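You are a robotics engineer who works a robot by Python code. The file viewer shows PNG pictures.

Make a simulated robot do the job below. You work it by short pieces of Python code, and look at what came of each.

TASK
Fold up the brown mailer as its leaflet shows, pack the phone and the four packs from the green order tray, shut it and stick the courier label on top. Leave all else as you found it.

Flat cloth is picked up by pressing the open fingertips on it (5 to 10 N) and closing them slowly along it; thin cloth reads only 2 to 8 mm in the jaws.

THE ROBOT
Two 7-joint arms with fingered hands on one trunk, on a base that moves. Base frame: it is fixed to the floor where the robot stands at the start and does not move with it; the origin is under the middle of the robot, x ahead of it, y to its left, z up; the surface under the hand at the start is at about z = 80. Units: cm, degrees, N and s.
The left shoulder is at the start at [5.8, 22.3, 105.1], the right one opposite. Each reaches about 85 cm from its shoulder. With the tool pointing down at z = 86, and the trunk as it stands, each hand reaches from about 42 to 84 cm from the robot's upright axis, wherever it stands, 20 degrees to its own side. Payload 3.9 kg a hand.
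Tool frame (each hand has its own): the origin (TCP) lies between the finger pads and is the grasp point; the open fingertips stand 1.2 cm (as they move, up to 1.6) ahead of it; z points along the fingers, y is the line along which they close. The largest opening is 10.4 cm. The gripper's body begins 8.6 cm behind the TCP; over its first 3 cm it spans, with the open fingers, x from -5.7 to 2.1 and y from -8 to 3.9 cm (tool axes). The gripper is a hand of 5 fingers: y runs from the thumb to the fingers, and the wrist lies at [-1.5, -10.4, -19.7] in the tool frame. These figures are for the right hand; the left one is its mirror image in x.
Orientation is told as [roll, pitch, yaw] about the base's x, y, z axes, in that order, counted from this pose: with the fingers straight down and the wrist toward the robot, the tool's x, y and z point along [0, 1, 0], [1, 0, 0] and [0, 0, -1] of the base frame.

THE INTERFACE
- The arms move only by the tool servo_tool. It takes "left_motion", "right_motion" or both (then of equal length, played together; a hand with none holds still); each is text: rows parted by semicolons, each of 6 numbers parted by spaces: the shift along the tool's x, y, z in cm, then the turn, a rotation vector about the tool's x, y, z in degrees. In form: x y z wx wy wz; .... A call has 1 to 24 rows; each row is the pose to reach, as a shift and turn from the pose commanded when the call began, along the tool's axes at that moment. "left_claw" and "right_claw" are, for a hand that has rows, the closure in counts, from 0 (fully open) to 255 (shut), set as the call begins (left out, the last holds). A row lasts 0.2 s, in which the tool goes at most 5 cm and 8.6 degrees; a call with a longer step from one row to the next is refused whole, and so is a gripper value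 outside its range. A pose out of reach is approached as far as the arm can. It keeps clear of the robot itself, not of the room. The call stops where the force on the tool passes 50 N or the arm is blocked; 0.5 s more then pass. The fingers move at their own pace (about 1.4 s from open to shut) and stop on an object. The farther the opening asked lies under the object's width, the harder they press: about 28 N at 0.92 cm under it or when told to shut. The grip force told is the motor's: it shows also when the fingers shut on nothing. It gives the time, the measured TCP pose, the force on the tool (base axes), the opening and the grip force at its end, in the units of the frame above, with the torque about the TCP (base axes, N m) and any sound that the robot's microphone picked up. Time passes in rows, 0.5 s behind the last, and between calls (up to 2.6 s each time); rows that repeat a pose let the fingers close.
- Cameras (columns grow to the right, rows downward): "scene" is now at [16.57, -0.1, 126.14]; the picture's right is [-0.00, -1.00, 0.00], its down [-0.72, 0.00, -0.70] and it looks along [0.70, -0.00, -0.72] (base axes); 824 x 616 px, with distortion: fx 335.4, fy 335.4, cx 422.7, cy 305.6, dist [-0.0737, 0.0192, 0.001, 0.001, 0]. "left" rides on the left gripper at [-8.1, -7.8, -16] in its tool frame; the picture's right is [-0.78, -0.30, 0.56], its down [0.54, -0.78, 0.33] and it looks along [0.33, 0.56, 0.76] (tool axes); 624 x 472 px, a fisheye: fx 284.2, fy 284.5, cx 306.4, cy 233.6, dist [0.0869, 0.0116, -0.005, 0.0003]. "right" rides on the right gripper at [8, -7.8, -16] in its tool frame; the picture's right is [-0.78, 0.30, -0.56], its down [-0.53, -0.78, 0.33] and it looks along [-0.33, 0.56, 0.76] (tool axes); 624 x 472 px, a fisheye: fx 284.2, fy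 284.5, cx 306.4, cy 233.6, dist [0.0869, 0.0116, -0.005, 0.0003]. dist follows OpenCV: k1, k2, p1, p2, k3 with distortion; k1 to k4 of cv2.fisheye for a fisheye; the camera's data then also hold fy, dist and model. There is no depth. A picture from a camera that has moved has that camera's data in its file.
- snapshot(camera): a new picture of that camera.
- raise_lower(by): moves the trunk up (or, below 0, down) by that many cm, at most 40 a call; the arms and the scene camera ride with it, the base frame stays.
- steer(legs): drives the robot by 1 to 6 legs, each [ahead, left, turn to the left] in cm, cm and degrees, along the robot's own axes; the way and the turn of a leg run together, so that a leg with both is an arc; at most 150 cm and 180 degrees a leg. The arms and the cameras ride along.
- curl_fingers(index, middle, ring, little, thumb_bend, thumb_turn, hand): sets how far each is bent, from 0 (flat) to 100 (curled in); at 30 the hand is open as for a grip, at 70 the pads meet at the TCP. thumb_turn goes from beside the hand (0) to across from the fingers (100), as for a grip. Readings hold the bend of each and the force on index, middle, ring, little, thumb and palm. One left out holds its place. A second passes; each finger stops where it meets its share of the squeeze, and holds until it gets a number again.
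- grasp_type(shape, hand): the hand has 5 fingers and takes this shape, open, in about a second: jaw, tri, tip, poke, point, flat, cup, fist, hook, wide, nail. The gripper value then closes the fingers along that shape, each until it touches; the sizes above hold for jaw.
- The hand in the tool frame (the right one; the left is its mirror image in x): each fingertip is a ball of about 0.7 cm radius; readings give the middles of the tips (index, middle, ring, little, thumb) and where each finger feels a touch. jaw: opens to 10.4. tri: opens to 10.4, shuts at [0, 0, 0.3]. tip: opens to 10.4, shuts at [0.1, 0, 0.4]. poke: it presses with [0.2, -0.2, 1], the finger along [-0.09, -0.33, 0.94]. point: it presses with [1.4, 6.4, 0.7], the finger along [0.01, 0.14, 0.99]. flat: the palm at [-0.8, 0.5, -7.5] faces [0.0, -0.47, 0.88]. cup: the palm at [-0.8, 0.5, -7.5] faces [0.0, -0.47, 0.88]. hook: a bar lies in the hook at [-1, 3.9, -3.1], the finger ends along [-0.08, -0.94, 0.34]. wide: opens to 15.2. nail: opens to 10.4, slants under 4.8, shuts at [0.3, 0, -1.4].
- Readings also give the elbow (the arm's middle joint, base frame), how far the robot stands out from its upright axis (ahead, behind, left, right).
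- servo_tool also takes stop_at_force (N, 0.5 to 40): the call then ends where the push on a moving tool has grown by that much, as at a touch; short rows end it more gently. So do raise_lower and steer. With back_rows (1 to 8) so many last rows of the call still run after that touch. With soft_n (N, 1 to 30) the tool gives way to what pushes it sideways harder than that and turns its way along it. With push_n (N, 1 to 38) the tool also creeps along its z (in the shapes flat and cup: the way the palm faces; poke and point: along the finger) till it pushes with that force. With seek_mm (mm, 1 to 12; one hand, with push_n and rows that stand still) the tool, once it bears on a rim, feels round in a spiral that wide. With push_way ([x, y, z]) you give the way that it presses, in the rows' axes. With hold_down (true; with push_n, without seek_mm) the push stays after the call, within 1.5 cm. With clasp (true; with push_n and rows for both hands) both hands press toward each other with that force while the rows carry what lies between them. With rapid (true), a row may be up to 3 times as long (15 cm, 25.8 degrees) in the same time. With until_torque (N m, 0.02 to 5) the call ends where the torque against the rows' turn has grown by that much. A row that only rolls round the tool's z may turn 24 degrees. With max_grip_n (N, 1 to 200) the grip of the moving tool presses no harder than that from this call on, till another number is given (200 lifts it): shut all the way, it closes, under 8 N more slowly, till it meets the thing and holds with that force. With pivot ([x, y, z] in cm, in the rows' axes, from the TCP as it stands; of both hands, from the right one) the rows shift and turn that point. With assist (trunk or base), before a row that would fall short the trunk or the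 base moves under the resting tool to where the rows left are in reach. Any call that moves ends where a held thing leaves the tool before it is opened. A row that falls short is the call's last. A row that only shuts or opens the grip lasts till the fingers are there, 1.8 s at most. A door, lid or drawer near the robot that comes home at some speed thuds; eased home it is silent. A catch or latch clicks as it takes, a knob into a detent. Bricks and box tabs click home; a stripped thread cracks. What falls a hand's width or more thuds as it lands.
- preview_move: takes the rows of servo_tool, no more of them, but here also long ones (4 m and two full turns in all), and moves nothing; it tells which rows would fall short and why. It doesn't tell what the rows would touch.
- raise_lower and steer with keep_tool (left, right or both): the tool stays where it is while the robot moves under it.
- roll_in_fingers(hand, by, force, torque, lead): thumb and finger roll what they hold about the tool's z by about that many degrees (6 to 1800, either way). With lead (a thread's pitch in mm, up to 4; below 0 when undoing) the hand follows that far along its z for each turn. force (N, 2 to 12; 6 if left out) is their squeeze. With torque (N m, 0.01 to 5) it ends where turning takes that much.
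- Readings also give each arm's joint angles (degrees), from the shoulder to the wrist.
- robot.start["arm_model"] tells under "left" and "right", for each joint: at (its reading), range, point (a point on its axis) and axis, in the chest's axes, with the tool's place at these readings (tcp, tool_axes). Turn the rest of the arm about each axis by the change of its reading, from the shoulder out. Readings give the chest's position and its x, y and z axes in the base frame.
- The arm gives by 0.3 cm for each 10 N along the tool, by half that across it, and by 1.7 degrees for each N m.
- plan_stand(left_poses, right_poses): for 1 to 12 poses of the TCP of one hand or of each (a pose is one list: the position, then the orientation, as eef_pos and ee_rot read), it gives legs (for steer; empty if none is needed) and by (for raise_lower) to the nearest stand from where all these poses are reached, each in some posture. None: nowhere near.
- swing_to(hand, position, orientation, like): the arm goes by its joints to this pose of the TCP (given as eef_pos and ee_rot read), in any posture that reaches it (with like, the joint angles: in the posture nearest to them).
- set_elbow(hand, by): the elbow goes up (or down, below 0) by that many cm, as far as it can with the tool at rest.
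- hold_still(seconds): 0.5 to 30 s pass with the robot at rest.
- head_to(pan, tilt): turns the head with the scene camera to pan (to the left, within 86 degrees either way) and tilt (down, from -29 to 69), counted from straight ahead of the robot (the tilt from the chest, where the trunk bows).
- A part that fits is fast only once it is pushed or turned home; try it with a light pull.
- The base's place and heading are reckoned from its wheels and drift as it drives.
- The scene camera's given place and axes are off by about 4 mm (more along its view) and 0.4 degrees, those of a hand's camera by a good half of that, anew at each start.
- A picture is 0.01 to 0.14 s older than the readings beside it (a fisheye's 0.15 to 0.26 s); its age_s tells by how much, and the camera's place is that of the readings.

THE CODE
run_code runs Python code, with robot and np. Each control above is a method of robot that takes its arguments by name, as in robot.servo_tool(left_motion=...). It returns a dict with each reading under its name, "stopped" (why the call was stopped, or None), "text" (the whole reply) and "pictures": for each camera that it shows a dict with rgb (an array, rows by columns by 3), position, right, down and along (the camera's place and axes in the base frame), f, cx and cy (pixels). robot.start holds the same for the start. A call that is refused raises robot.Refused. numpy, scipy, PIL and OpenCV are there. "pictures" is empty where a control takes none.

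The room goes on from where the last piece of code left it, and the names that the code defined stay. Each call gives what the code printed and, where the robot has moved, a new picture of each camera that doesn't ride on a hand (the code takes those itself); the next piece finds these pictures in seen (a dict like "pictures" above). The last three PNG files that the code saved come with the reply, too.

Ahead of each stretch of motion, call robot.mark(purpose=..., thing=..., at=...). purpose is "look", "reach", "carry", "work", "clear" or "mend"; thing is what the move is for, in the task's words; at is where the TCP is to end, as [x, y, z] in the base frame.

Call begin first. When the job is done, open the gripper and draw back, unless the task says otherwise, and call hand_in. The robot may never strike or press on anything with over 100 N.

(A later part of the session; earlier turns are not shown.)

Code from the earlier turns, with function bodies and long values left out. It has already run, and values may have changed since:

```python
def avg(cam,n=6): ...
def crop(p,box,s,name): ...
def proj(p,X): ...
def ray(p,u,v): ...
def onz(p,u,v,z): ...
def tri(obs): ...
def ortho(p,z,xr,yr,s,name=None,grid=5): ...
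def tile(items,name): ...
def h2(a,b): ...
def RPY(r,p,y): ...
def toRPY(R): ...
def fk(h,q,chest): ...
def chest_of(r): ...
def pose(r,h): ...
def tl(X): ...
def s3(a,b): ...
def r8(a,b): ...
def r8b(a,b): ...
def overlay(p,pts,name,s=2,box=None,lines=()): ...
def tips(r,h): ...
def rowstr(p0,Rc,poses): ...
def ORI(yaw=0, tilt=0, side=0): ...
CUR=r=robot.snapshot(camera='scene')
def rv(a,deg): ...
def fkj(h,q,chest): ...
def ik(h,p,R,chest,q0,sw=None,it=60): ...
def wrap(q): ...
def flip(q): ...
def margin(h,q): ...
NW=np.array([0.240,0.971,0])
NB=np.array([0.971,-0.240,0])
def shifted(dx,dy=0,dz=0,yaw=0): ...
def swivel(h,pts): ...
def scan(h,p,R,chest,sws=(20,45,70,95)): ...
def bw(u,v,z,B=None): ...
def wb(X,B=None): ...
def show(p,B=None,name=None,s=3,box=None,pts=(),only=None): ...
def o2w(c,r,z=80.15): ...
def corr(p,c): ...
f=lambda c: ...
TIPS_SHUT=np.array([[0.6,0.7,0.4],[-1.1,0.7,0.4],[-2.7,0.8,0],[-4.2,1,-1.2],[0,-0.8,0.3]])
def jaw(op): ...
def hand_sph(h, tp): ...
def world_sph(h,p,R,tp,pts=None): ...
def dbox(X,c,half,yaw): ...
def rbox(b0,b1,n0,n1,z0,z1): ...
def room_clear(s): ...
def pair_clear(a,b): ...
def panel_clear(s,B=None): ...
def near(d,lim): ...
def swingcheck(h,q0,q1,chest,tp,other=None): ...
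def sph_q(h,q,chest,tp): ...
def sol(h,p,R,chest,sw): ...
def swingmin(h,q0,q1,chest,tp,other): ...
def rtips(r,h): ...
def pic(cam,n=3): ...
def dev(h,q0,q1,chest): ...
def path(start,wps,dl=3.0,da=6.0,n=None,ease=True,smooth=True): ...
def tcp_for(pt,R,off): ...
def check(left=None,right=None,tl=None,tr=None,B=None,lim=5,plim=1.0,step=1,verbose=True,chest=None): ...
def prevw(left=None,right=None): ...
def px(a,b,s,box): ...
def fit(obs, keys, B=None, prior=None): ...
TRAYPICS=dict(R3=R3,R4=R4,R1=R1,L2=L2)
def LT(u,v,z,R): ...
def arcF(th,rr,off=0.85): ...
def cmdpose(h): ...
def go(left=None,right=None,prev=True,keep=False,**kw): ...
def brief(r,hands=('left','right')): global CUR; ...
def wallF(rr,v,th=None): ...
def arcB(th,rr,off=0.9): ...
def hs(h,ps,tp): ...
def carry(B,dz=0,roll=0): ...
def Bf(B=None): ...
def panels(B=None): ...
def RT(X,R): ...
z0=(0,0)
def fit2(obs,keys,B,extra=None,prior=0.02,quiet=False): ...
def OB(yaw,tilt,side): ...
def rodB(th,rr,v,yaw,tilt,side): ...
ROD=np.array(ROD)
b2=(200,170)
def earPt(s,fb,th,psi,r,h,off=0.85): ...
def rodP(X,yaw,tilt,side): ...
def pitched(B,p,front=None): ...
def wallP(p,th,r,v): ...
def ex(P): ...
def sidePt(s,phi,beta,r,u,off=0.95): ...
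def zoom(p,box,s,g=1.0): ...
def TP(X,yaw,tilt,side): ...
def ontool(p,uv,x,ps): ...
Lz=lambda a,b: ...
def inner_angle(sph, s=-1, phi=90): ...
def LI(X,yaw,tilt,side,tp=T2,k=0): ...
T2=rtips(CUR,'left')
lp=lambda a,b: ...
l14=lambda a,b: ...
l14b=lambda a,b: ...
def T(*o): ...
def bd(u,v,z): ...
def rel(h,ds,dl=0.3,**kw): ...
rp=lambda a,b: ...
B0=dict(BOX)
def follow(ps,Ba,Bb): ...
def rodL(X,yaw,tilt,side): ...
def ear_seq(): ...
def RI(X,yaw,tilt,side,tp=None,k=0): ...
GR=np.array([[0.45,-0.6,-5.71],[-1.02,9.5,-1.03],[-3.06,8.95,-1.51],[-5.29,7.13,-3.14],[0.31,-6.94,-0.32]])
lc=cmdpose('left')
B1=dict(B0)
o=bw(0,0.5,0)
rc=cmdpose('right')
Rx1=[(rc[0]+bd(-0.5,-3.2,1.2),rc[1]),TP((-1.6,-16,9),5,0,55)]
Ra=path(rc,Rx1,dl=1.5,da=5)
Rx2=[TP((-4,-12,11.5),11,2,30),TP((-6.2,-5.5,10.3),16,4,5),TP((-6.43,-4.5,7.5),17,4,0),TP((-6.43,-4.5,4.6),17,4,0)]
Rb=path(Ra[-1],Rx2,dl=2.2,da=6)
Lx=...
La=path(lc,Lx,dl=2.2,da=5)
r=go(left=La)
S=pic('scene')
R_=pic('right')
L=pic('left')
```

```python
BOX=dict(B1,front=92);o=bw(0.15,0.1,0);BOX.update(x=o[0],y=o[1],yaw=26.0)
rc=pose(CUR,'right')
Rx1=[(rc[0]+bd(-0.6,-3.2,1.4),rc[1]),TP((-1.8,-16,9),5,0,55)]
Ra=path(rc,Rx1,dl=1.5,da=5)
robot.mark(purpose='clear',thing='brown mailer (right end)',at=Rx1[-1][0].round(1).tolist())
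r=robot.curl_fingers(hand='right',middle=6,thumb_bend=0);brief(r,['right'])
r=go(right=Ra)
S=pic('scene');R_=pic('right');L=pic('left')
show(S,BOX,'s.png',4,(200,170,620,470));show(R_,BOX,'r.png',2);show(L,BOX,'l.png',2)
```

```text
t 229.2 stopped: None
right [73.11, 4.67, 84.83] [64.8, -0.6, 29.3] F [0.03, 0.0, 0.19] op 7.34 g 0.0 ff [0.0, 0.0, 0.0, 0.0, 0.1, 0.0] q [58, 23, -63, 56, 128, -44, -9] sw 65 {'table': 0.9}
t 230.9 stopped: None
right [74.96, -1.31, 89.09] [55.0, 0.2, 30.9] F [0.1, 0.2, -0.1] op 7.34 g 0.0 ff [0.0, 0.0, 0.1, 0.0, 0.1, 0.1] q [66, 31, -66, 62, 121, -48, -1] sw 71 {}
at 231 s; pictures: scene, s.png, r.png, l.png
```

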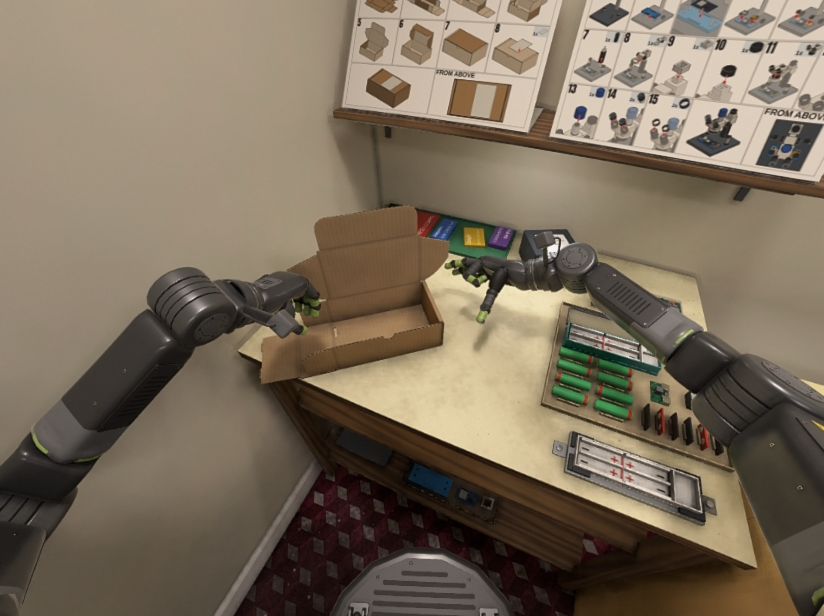

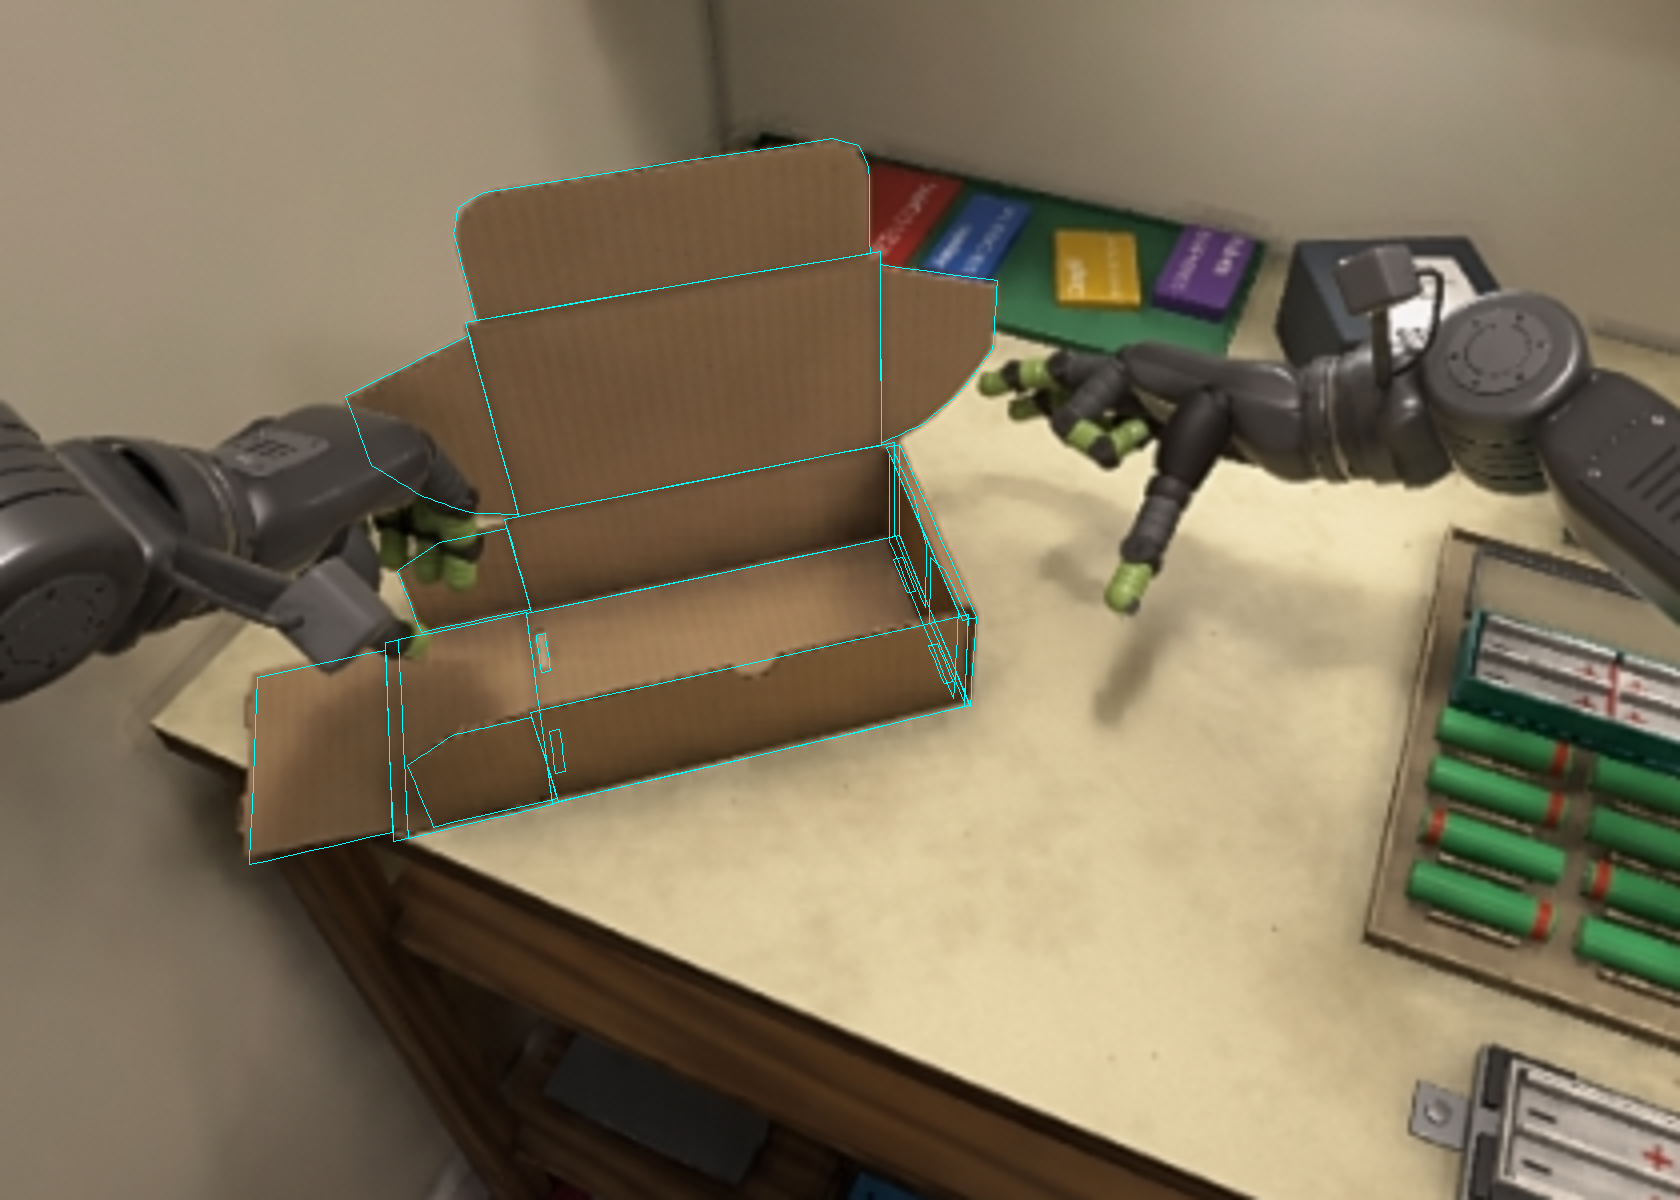

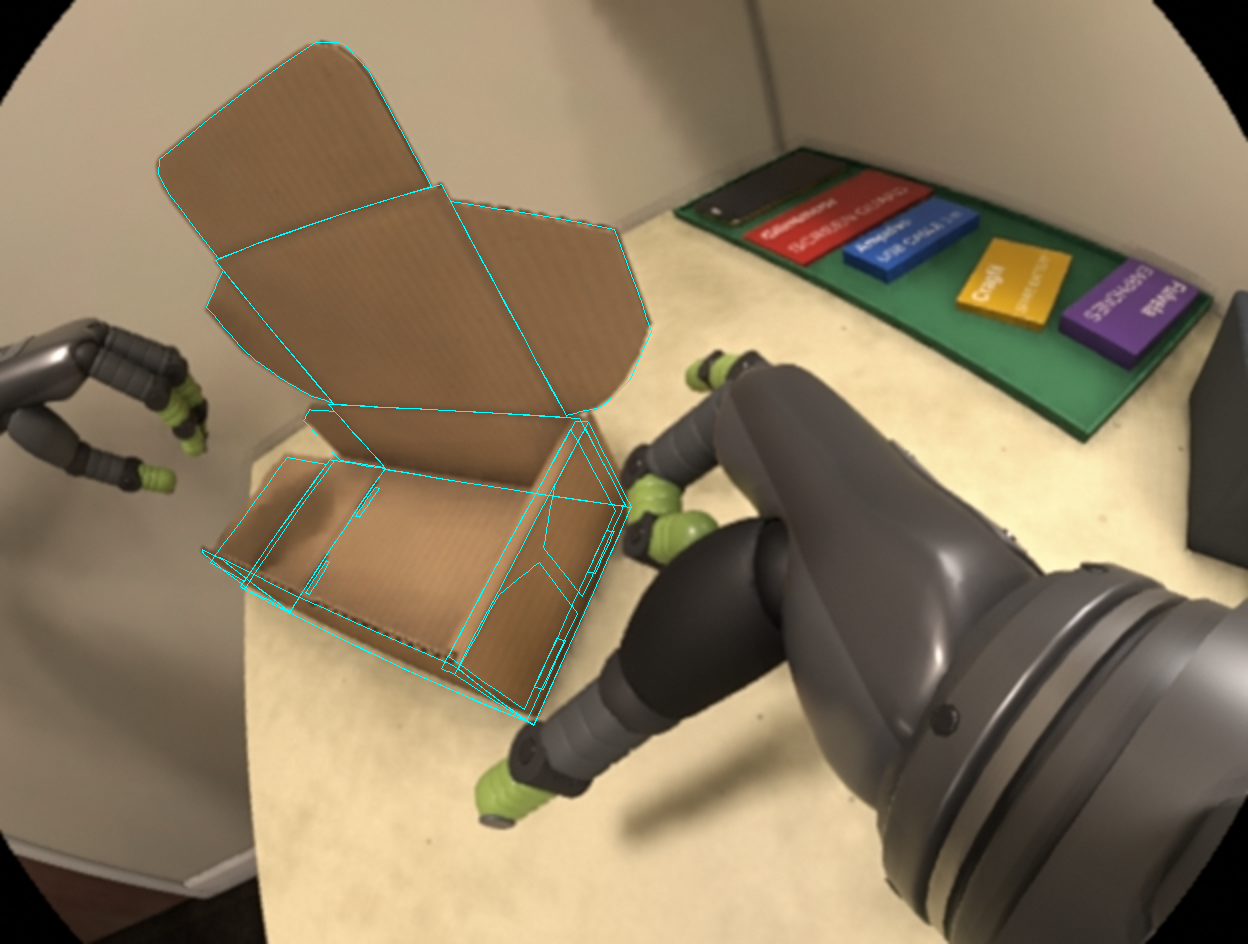

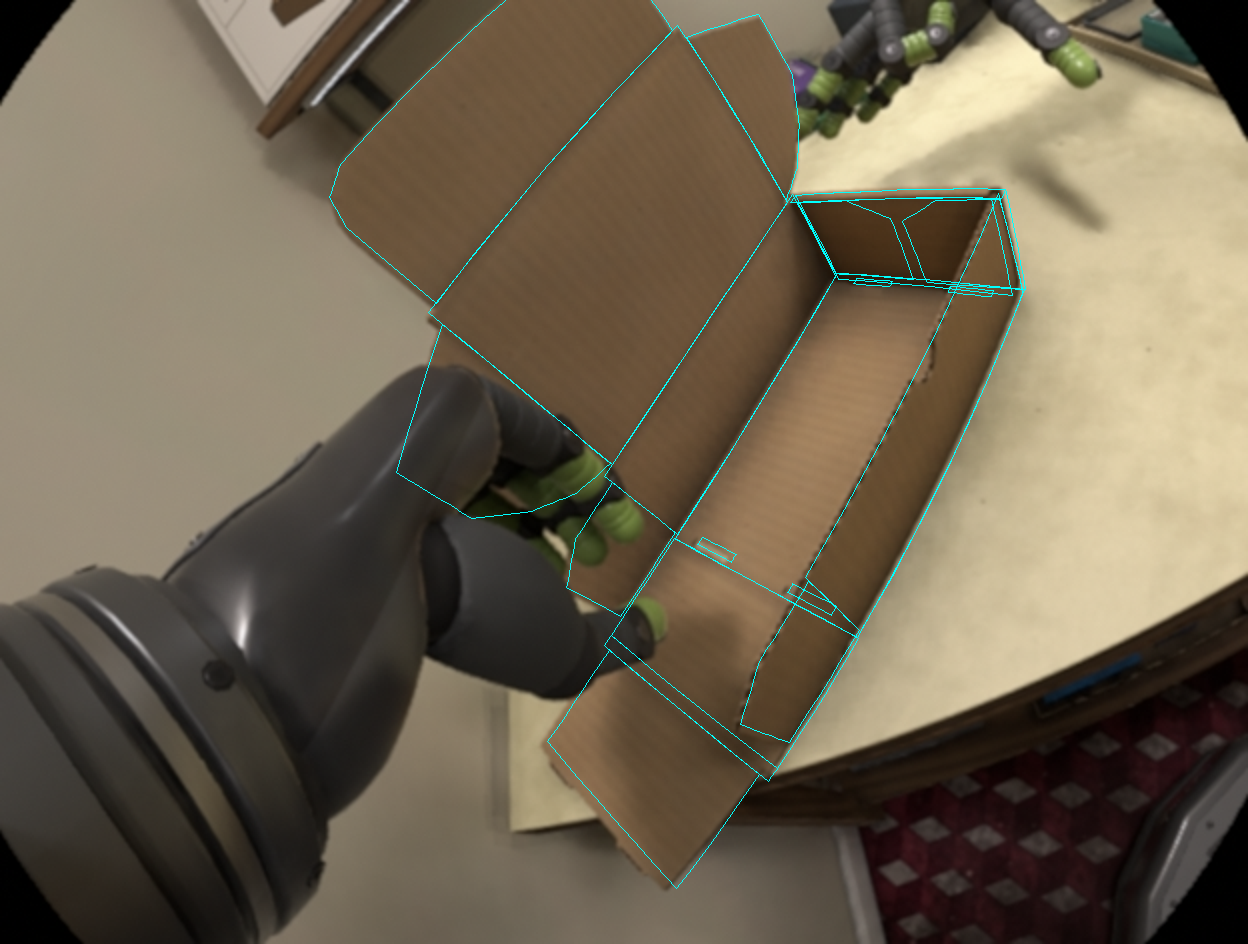

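```python
print(type(TRAYPICS),len(TRAYPICS));TRAY2=[pic('right',6),pic('scene',6)]
BOX.update(front=91)
Rx2=[TP((-4.5,-12,11.8),11,2,30),TP((-6.3,-5.5,10.3),16,4,5),TP((-6.43,-4.5,7.5),17,4,0),TP((-6.43,-4.5,4.6),17,4,0)]
Rb=path(pose(CUR,'right'),Rx2,dl=2.0,da=6);print(len(Rb));check(right=Rb,tr=jaw(5),lim=2.5,plim=1.2,step=3)
robot.mark(purpose='reach',thing='brown mailer (front wall)',at=Rx2[-1][0].round(1).tolist())
r=go(right=Rb,right_claw=132,stop_at_force=None) if False else go(right=Rb,right_claw=132)
print(CUR['right_fingertips'],[wb(t).round(1) for t in tips(CUR,'right')])
r=go(right=[pose(CUR,'right')],keep=True,prev=False,right_claw=255)
S=pic('scene');R_=pic('right');L=pic('left')
show(S,BOX,'s.png',4,(200,170,620,470));show(R_,BOX,'r.png',2);show(L,BOX,'l.png',2)
```

```text
<class 'dict'> 4
14
0  r:[74.5 -1.1 89.7] {}{} pair 25.3
3  r:[72.4 -0.1 91.4] {}{} pair 22.9
6  r:[69.1  2.7 91.6] {}{} pair 18.8
9  r:[66.2  6.4 90. ] {}{} pair 9.6
12  r:[65.7  7.  85.7] {}{} pair 8.8
13  r:[65.7  7.  84.6] {}{} pair 9.2
t 234.2 stopped: None
right [65.8, 7.11, 84.43] [-0.3, -4.2, 43.3] F [-0.5, -0.1, 2.3] op 1.92 g 0.0 ff [1.2, 0.6, 0.0, 0.0, 0.1, 0.0] q [86, 22, -100, 96, 47, -50, 56] sw 94 {}
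  > right_touch: [[1.04, 0.87, -2.68], [-0.62, 0.51, -2.66], -, -, -]
[[0.68, 1.09, -3.38], [-1.02, 1.16, -2.9], [-2.72, 0.85, -3.41], [-4.52, 0.39, -4.67], [4.86, 4.82, -4.13]] [array([-5.7, -3.5,  7.9]), array([-5.1, -5.1,  7.4]), array([-5. , -6.8,  7.9]), array([-5. , -8.7,  9.1]), array([-3.5,  1.6,  8.9])]
t 235.0 stopped: None
right [65.8, 7.09, 84.38] [-0.3, -4.1, 43.3] F [0.41, 0.09, 1.46] op 1.26 g 18.5 ff [0.0, 0.4, 0.0, 0.2, 0.0, 0.0] q [86, 22, -100, 96, 47, -50, 56] sw 94 {}
  > right_touch: [-, [-0.67, 0.57, -2.71], -, -, -]
at 235 s; pictures: scene, s.png, r.png, l.png
```

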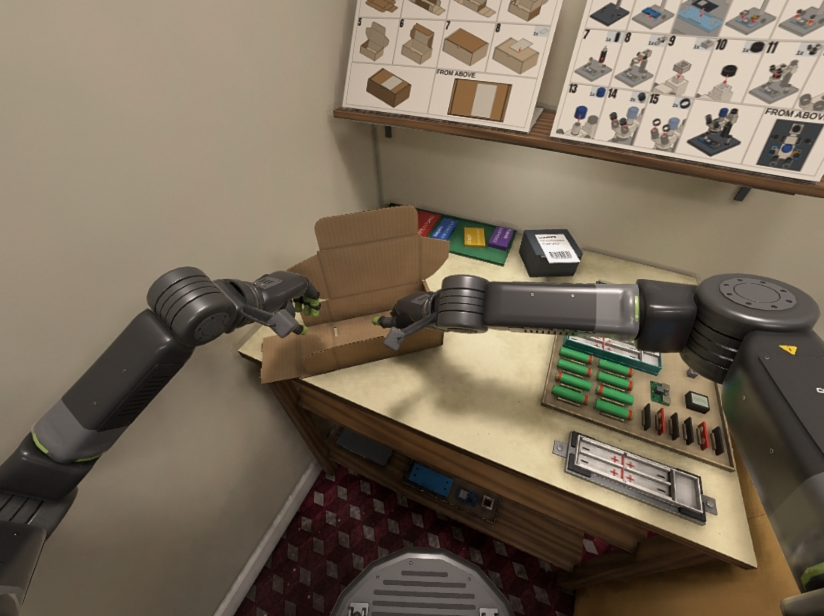

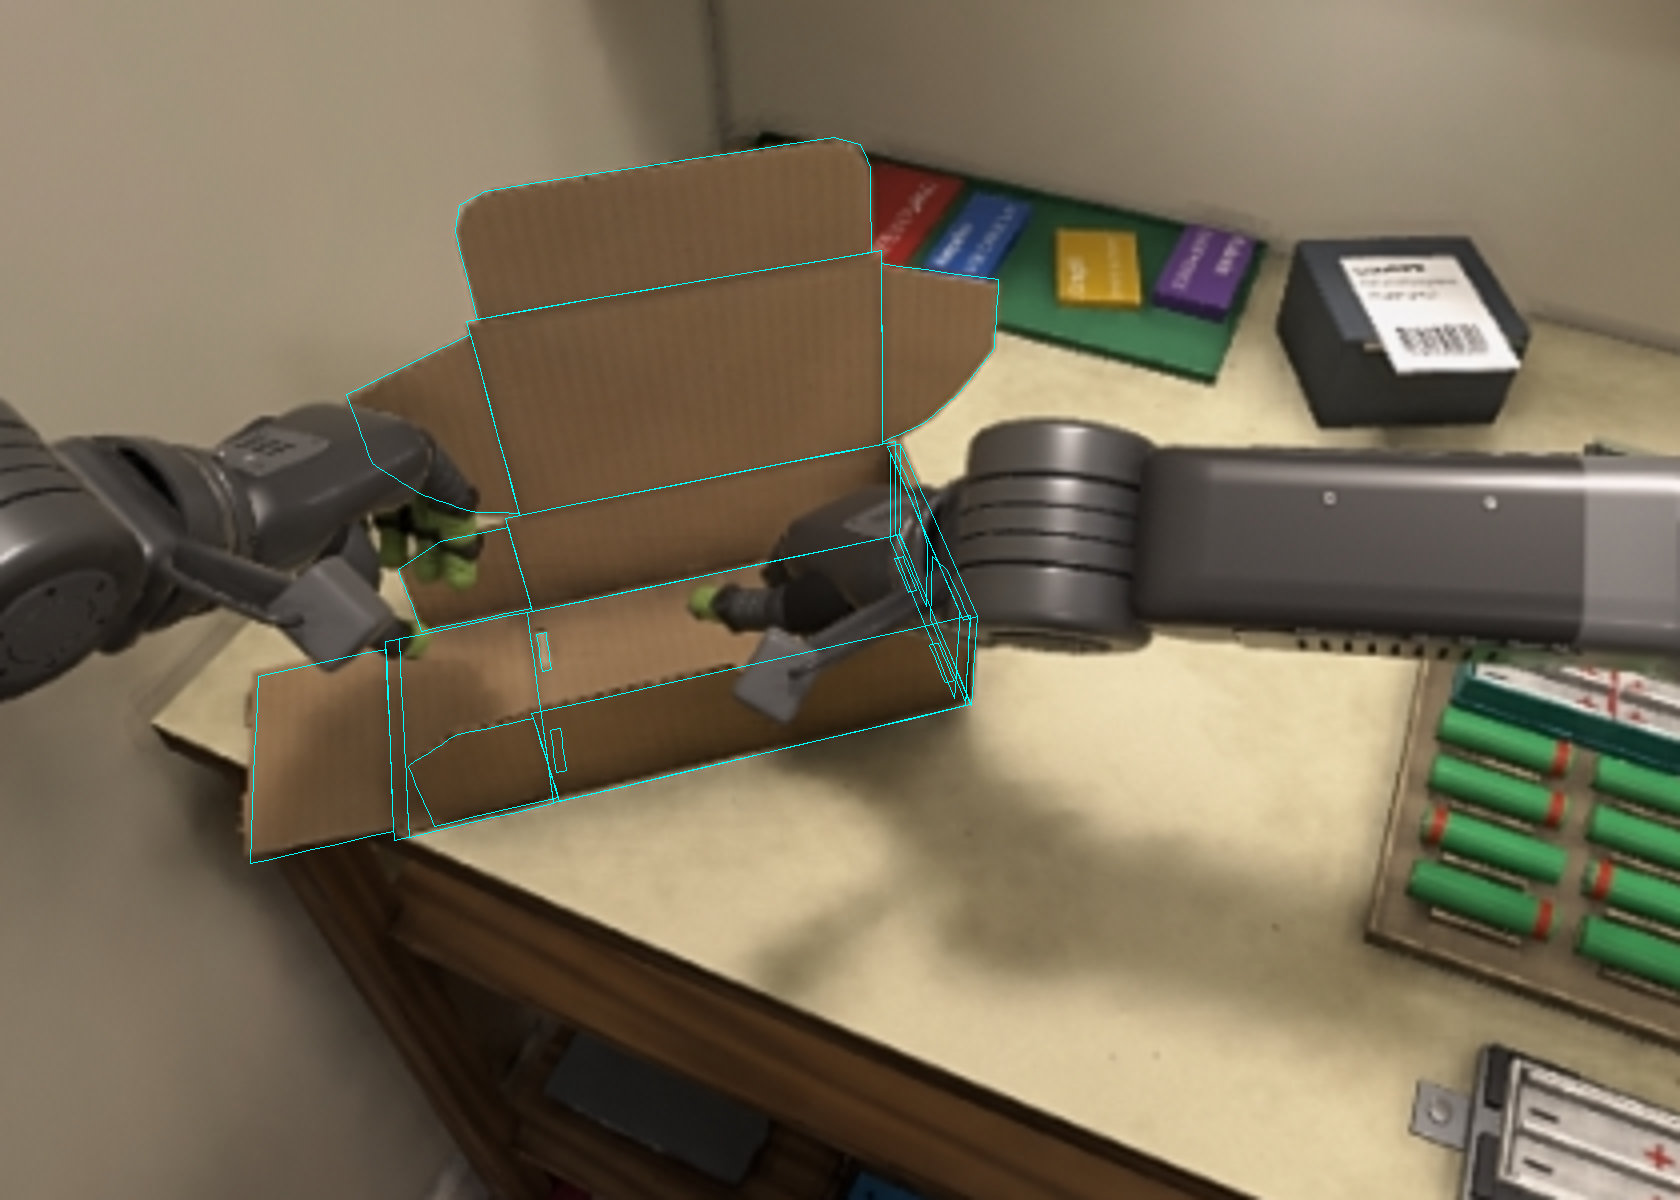

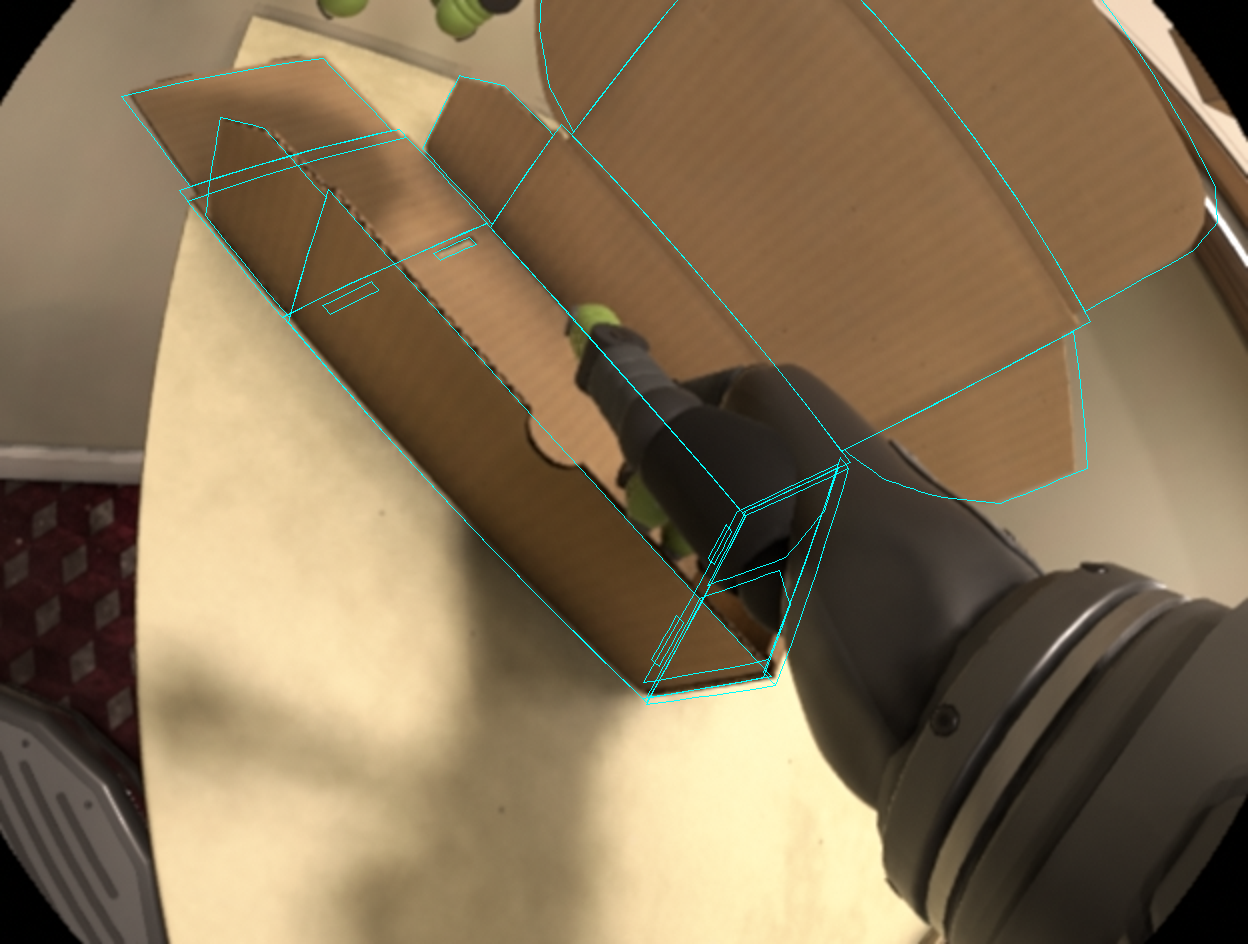

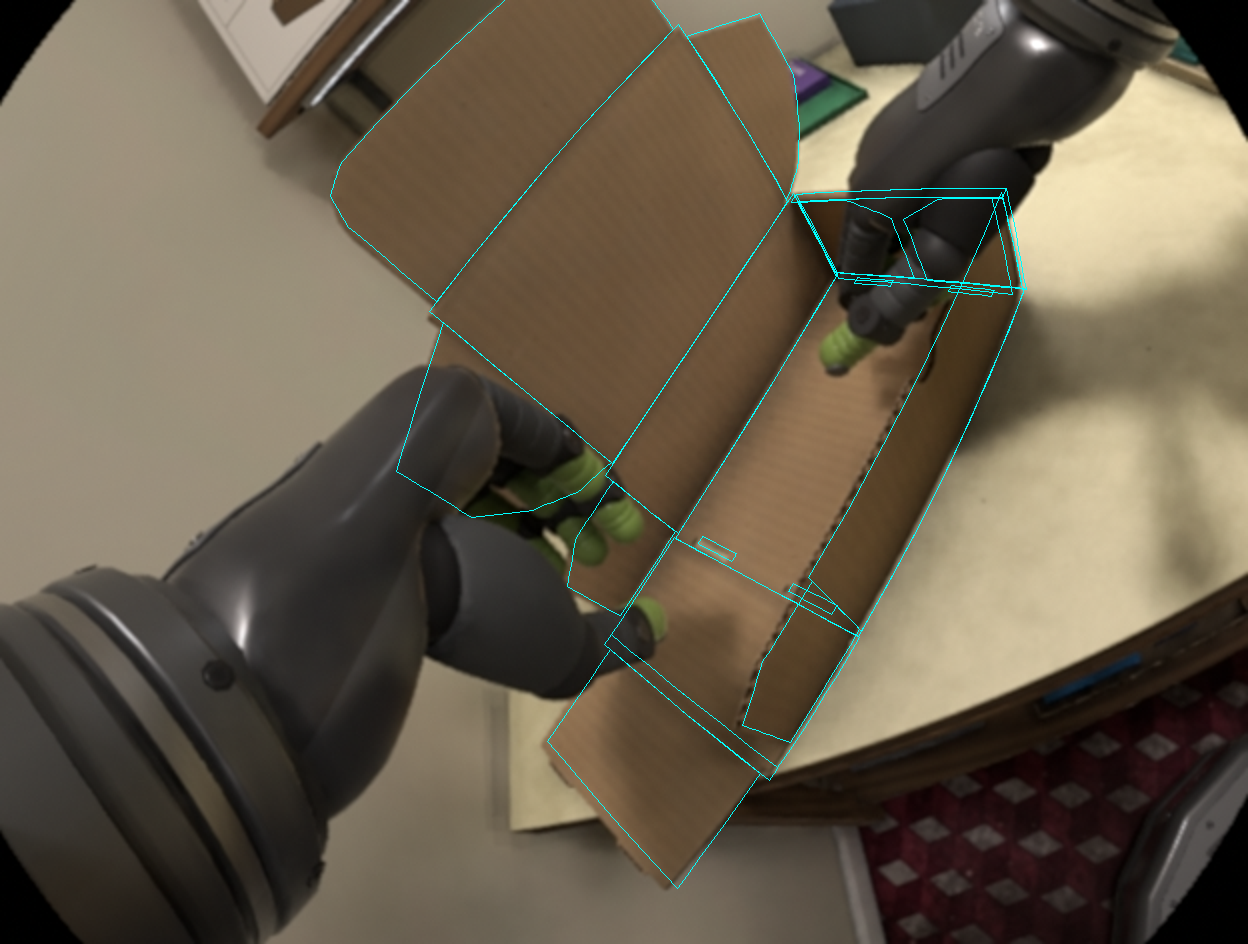

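```python
pin=TP((-6.43,-4.5,4.6),17,4,0);up=TP((-6.43,-4.5,9.0),17,4,0)
robot.mark(purpose='mend',thing='brown mailer (front wall)',at=pin[0].round(1).tolist())
r=go(right=path(pose(CUR,'right'),[up],dl=1.8))
r=robot.grasp_type(shape='jaw',hand='right');brief(r,['right']);print(CUR['right_shape'],CUR['right_fingertips'])
assert CUR['right_fingertips'][4][1]<-4 and CUR['right_fingertips'][0][1]>4
r=go(right=path(pose(CUR,'right'),[pin],dl=1.3),right_claw=132)
print(CUR['right_fingertips'],[wb(t).round(1) for t in tips(CUR,'right')])
r=go(right=[pose(CUR,'right')],keep=True,prev=False,right_claw=255)
S=pic('scene');R_=pic('right');L=pic('left')
show(S,BOX,'s.png',4,(200,170,620,470));show(R_,BOX,'r.png',2);show(L,BOX,'l.png',2)
```

```text
t 235.7 stopped: stopped in row 2 (right hand): the held thing left the tool; the commanded pose is now the measured one
right [65.73, 6.99, 84.33] [-0.3, -4.0, 43.1] F [-0.6, 0.2, 0.7] op 0.76 g 28.2 ff [0.3, 0.0, 0.1, 0.0, 0.1, 0.1] q [86, 22, -100, 96, 47, -50, 56] sw 94 {}
t 236.6 stopped: None
right [65.85, 6.96, 84.34] [-0.2, -4.0, 43.2] F [0.3, -0.7, 0.7] op 9.43 g 0.1 ff [0.0, 0.1, 0.0, 0.7, 0.0, 0.0] q [86, 22, -100, 96, 47, -50, 56] sw 94 {'table': 2.8}
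  > right_touch: [-, -, -, [-4.79, 5.66, -1.22], -]
jaw [[0.62, 5.49, 0.37], [-1.16, 5.53, 0.4], [-2.72, 5.12, 0.1], [-4.38, 5.05, -1.62], [0.39, -5.15, 0.44]]
t 237.7 stopped: None
right [65.67, 6.97, 84.73] [-0.2, -4.1, 43.2] F [-0.2, 0.0, 0.1] op 6.02 g 0.0 ff [0.0, 0.0, 0.1, 0.1, 0.0, 0.1] q [86, 22, -100, 96, 47, -50, 56] sw 94 {}
[[0.54, 3.5, 0.42], [-1.15, 3.94, 0.32], [-2.77, 3.79, 0.01], [-4.27, 3.77, -1.15], [0.02, -3.76, 0.33]] [array([-3.3, -3. ,  4.6]), array([-2.4, -4.4,  4.7]), array([-2.1, -6. ,  5. ]), array([-1.7, -7.5,  6.2]), array([-10.1,  -5.6,   4.1])]
t 240.3 stopped: None
right [65.68, 6.96, 84.73] [-0.2, -4.1, 43.2] F [0.12, -0.06, 0.12] op 0.0 g 27.8 ff [0.0, 0.0, 0.0, 0.0, 0.0, 0.1] q [86, 22, -100, 96, 47, -50, 56] sw 94 {}
at 240 s; pictures: scene, s.png, r.png, l.png
```

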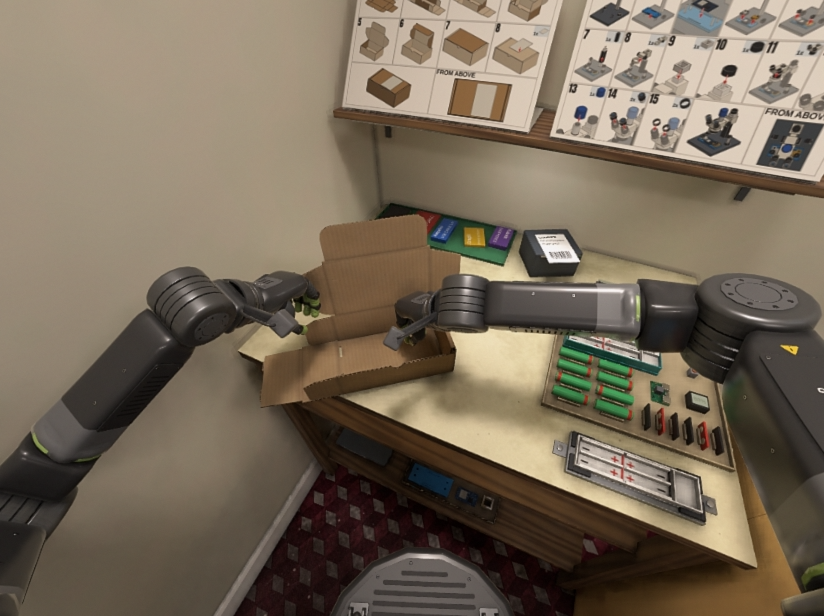

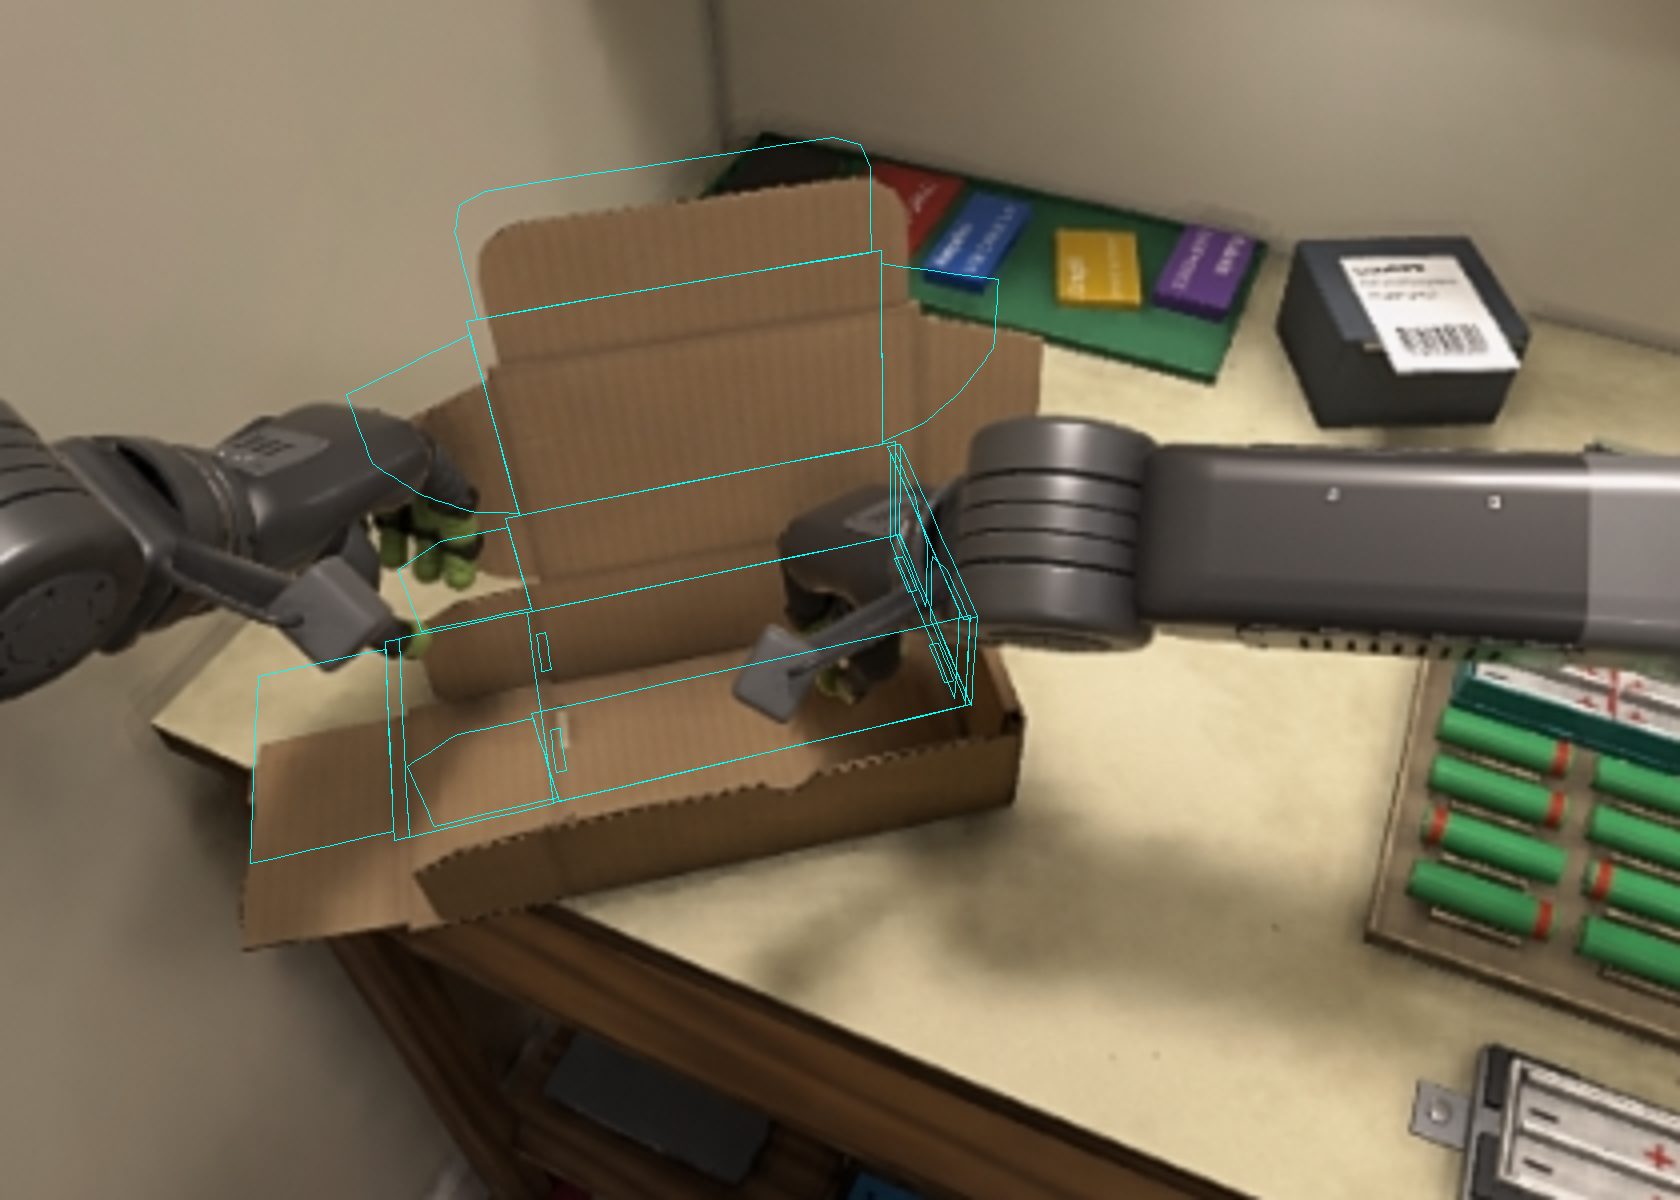

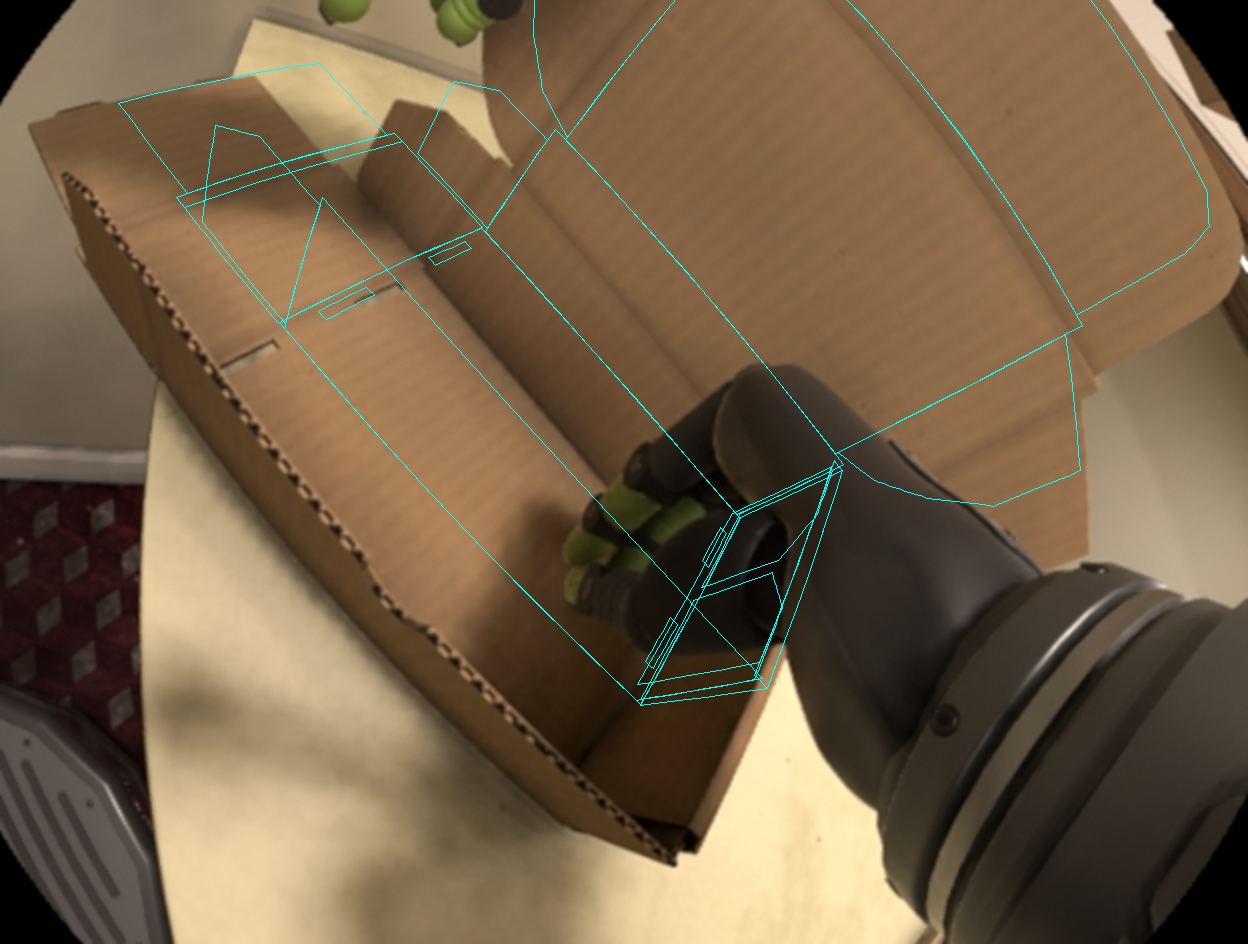

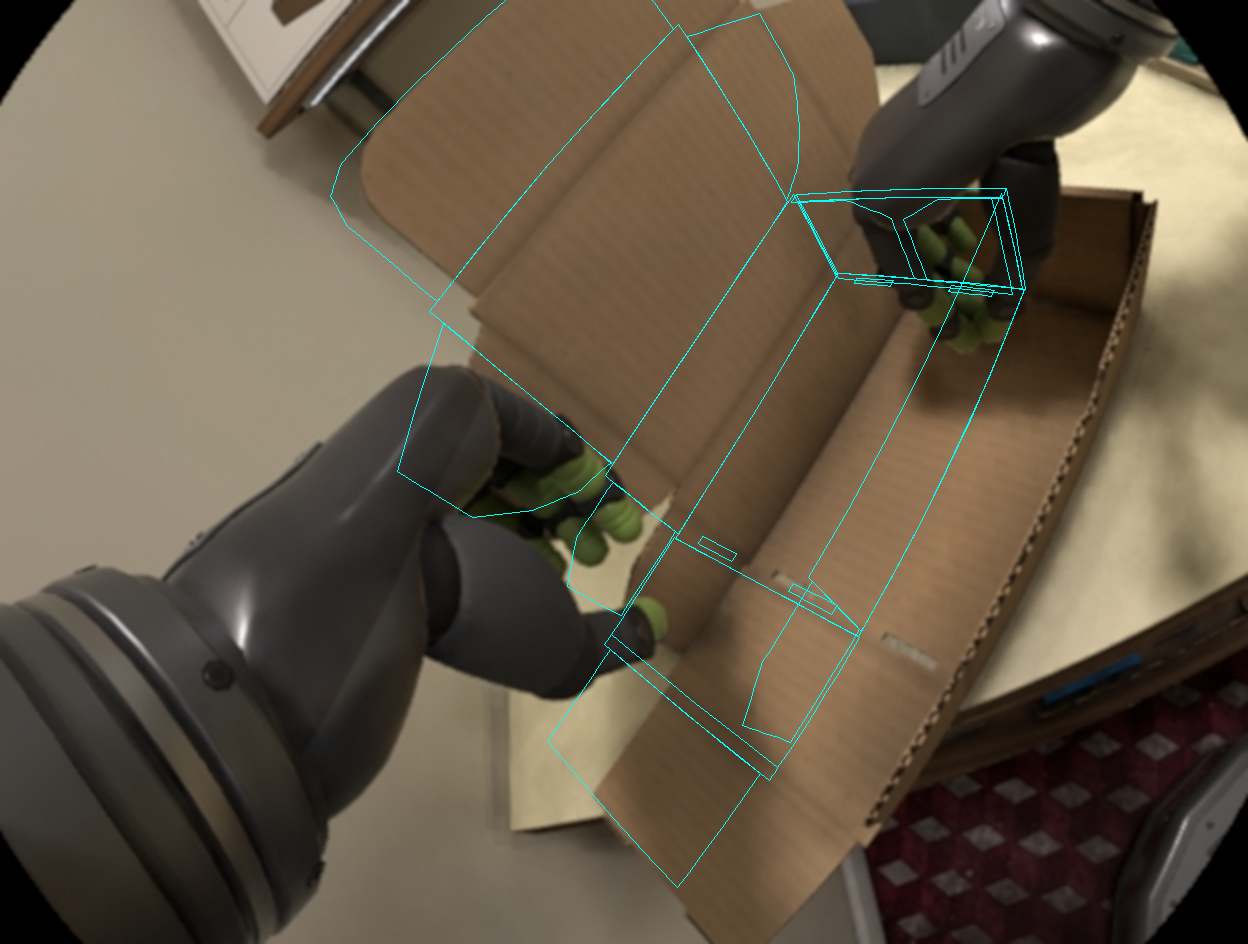

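```python
_go=go
def go(left=None,right=None,ok=False,**kw):
    r=_go(left,right,**kw)
    if r['stopped'] and not ok and 'stop_at_force' not in kw: raise RuntimeError('STOPPED '+r['stopped'])
    return r
obs=[(S,px(1042,343,4,b2),'wingR',4),(S,px(243,950,4,b2),'iL',3),(S,px(262,745,4,b2),'iL',2),(S,px(1014,803,4,b2),'base',0),(S,px(415,876,4,b2),'efL',2),(S,px(563,730,4,b2),'slotL1',[0,1,2,3]),(S,px(918,300,4,b2),'lid',3),(S,px(488,368,4,b2),'lid',2),
(R_,px(29,125,2,z0),'iL',3),(R_,px(396,101,2,z0),'ebL',2),(R_,px(250,355,2,z0),'slotL-1',[0,1,2,3]),(R_,px(676,864,2,z0),'front',3),(R_,px(1099,385,2,z0),'lid',3),
(L,px(594,794,2,z0),'iL',2),(L,px(908,651,2,z0),'slotL-1',[0,1,2,3]),(L,px(1157,203,2,z0),'front',3),(L,px(472,311,2,z0),'lid',2)]
print(panels(BOX)['front'].round(1),panels(BOX)['iL'].round(1))
BOX=fit2(obs,['x','y','yaw','back','front','lid'],dict(BOX,x=64,y=9))
L=pic('left',6);R_=pic('right',6)
show(S,BOX,'s.png',4,(200,170,620,470));zoom(R_,(260,290,420,450),7,0.5).save('r.png');zoom(L,(480,70,600,190),9,0.5).save('l.png')
print(np.array([BOX['x'],BOX['y'],0])@NB,[wb(t).round(1) for t in tips(CUR,'right')])
```

```text
[[68.4  1.6 80.2]
 [59.2 20.5 80.2]
 [59.3 20.5 87.1]
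 [68.5  1.7 87.1]] [[56.1 27.9 80.2]
 [66.8 33.1 80.2]
 [63.8 39.2 80.2]
 [53.1 34.  80.2]]
{'x': 64.46, 'y': 11.31, 'yaw': 23.69, 'back': 79.05, 'front': 84.88, 'lid': 9.08} res [[-0.9, -2.1], [0.2, 0.4], [-0.1, -0.3], [-1.7, -0.3], [-1.4, -1.1], [-0.9, -0.6], [-0.6, 0.7], [-1.6, 0.1], [-4.9, 2.8], [0.9, -2.4], [-4.3, 1.6], [-1.0, 0.6], [4.3, 0.3], [0.3, -3.1], [-1.1, -1.5], [-4.4, -0.0], [-0.9, -1.1]]
59.876259999999995 [array([-0.4, -3.6,  4.4]), array([-0. , -5.4,  4.5]), array([ 0.7, -7. ,  4.8]), array([ 1.3, -8.3,  6. ]), array([-0.8, -4.5,  4.5])]
at 240 s; pictures: s.png, r.png, l.png
```

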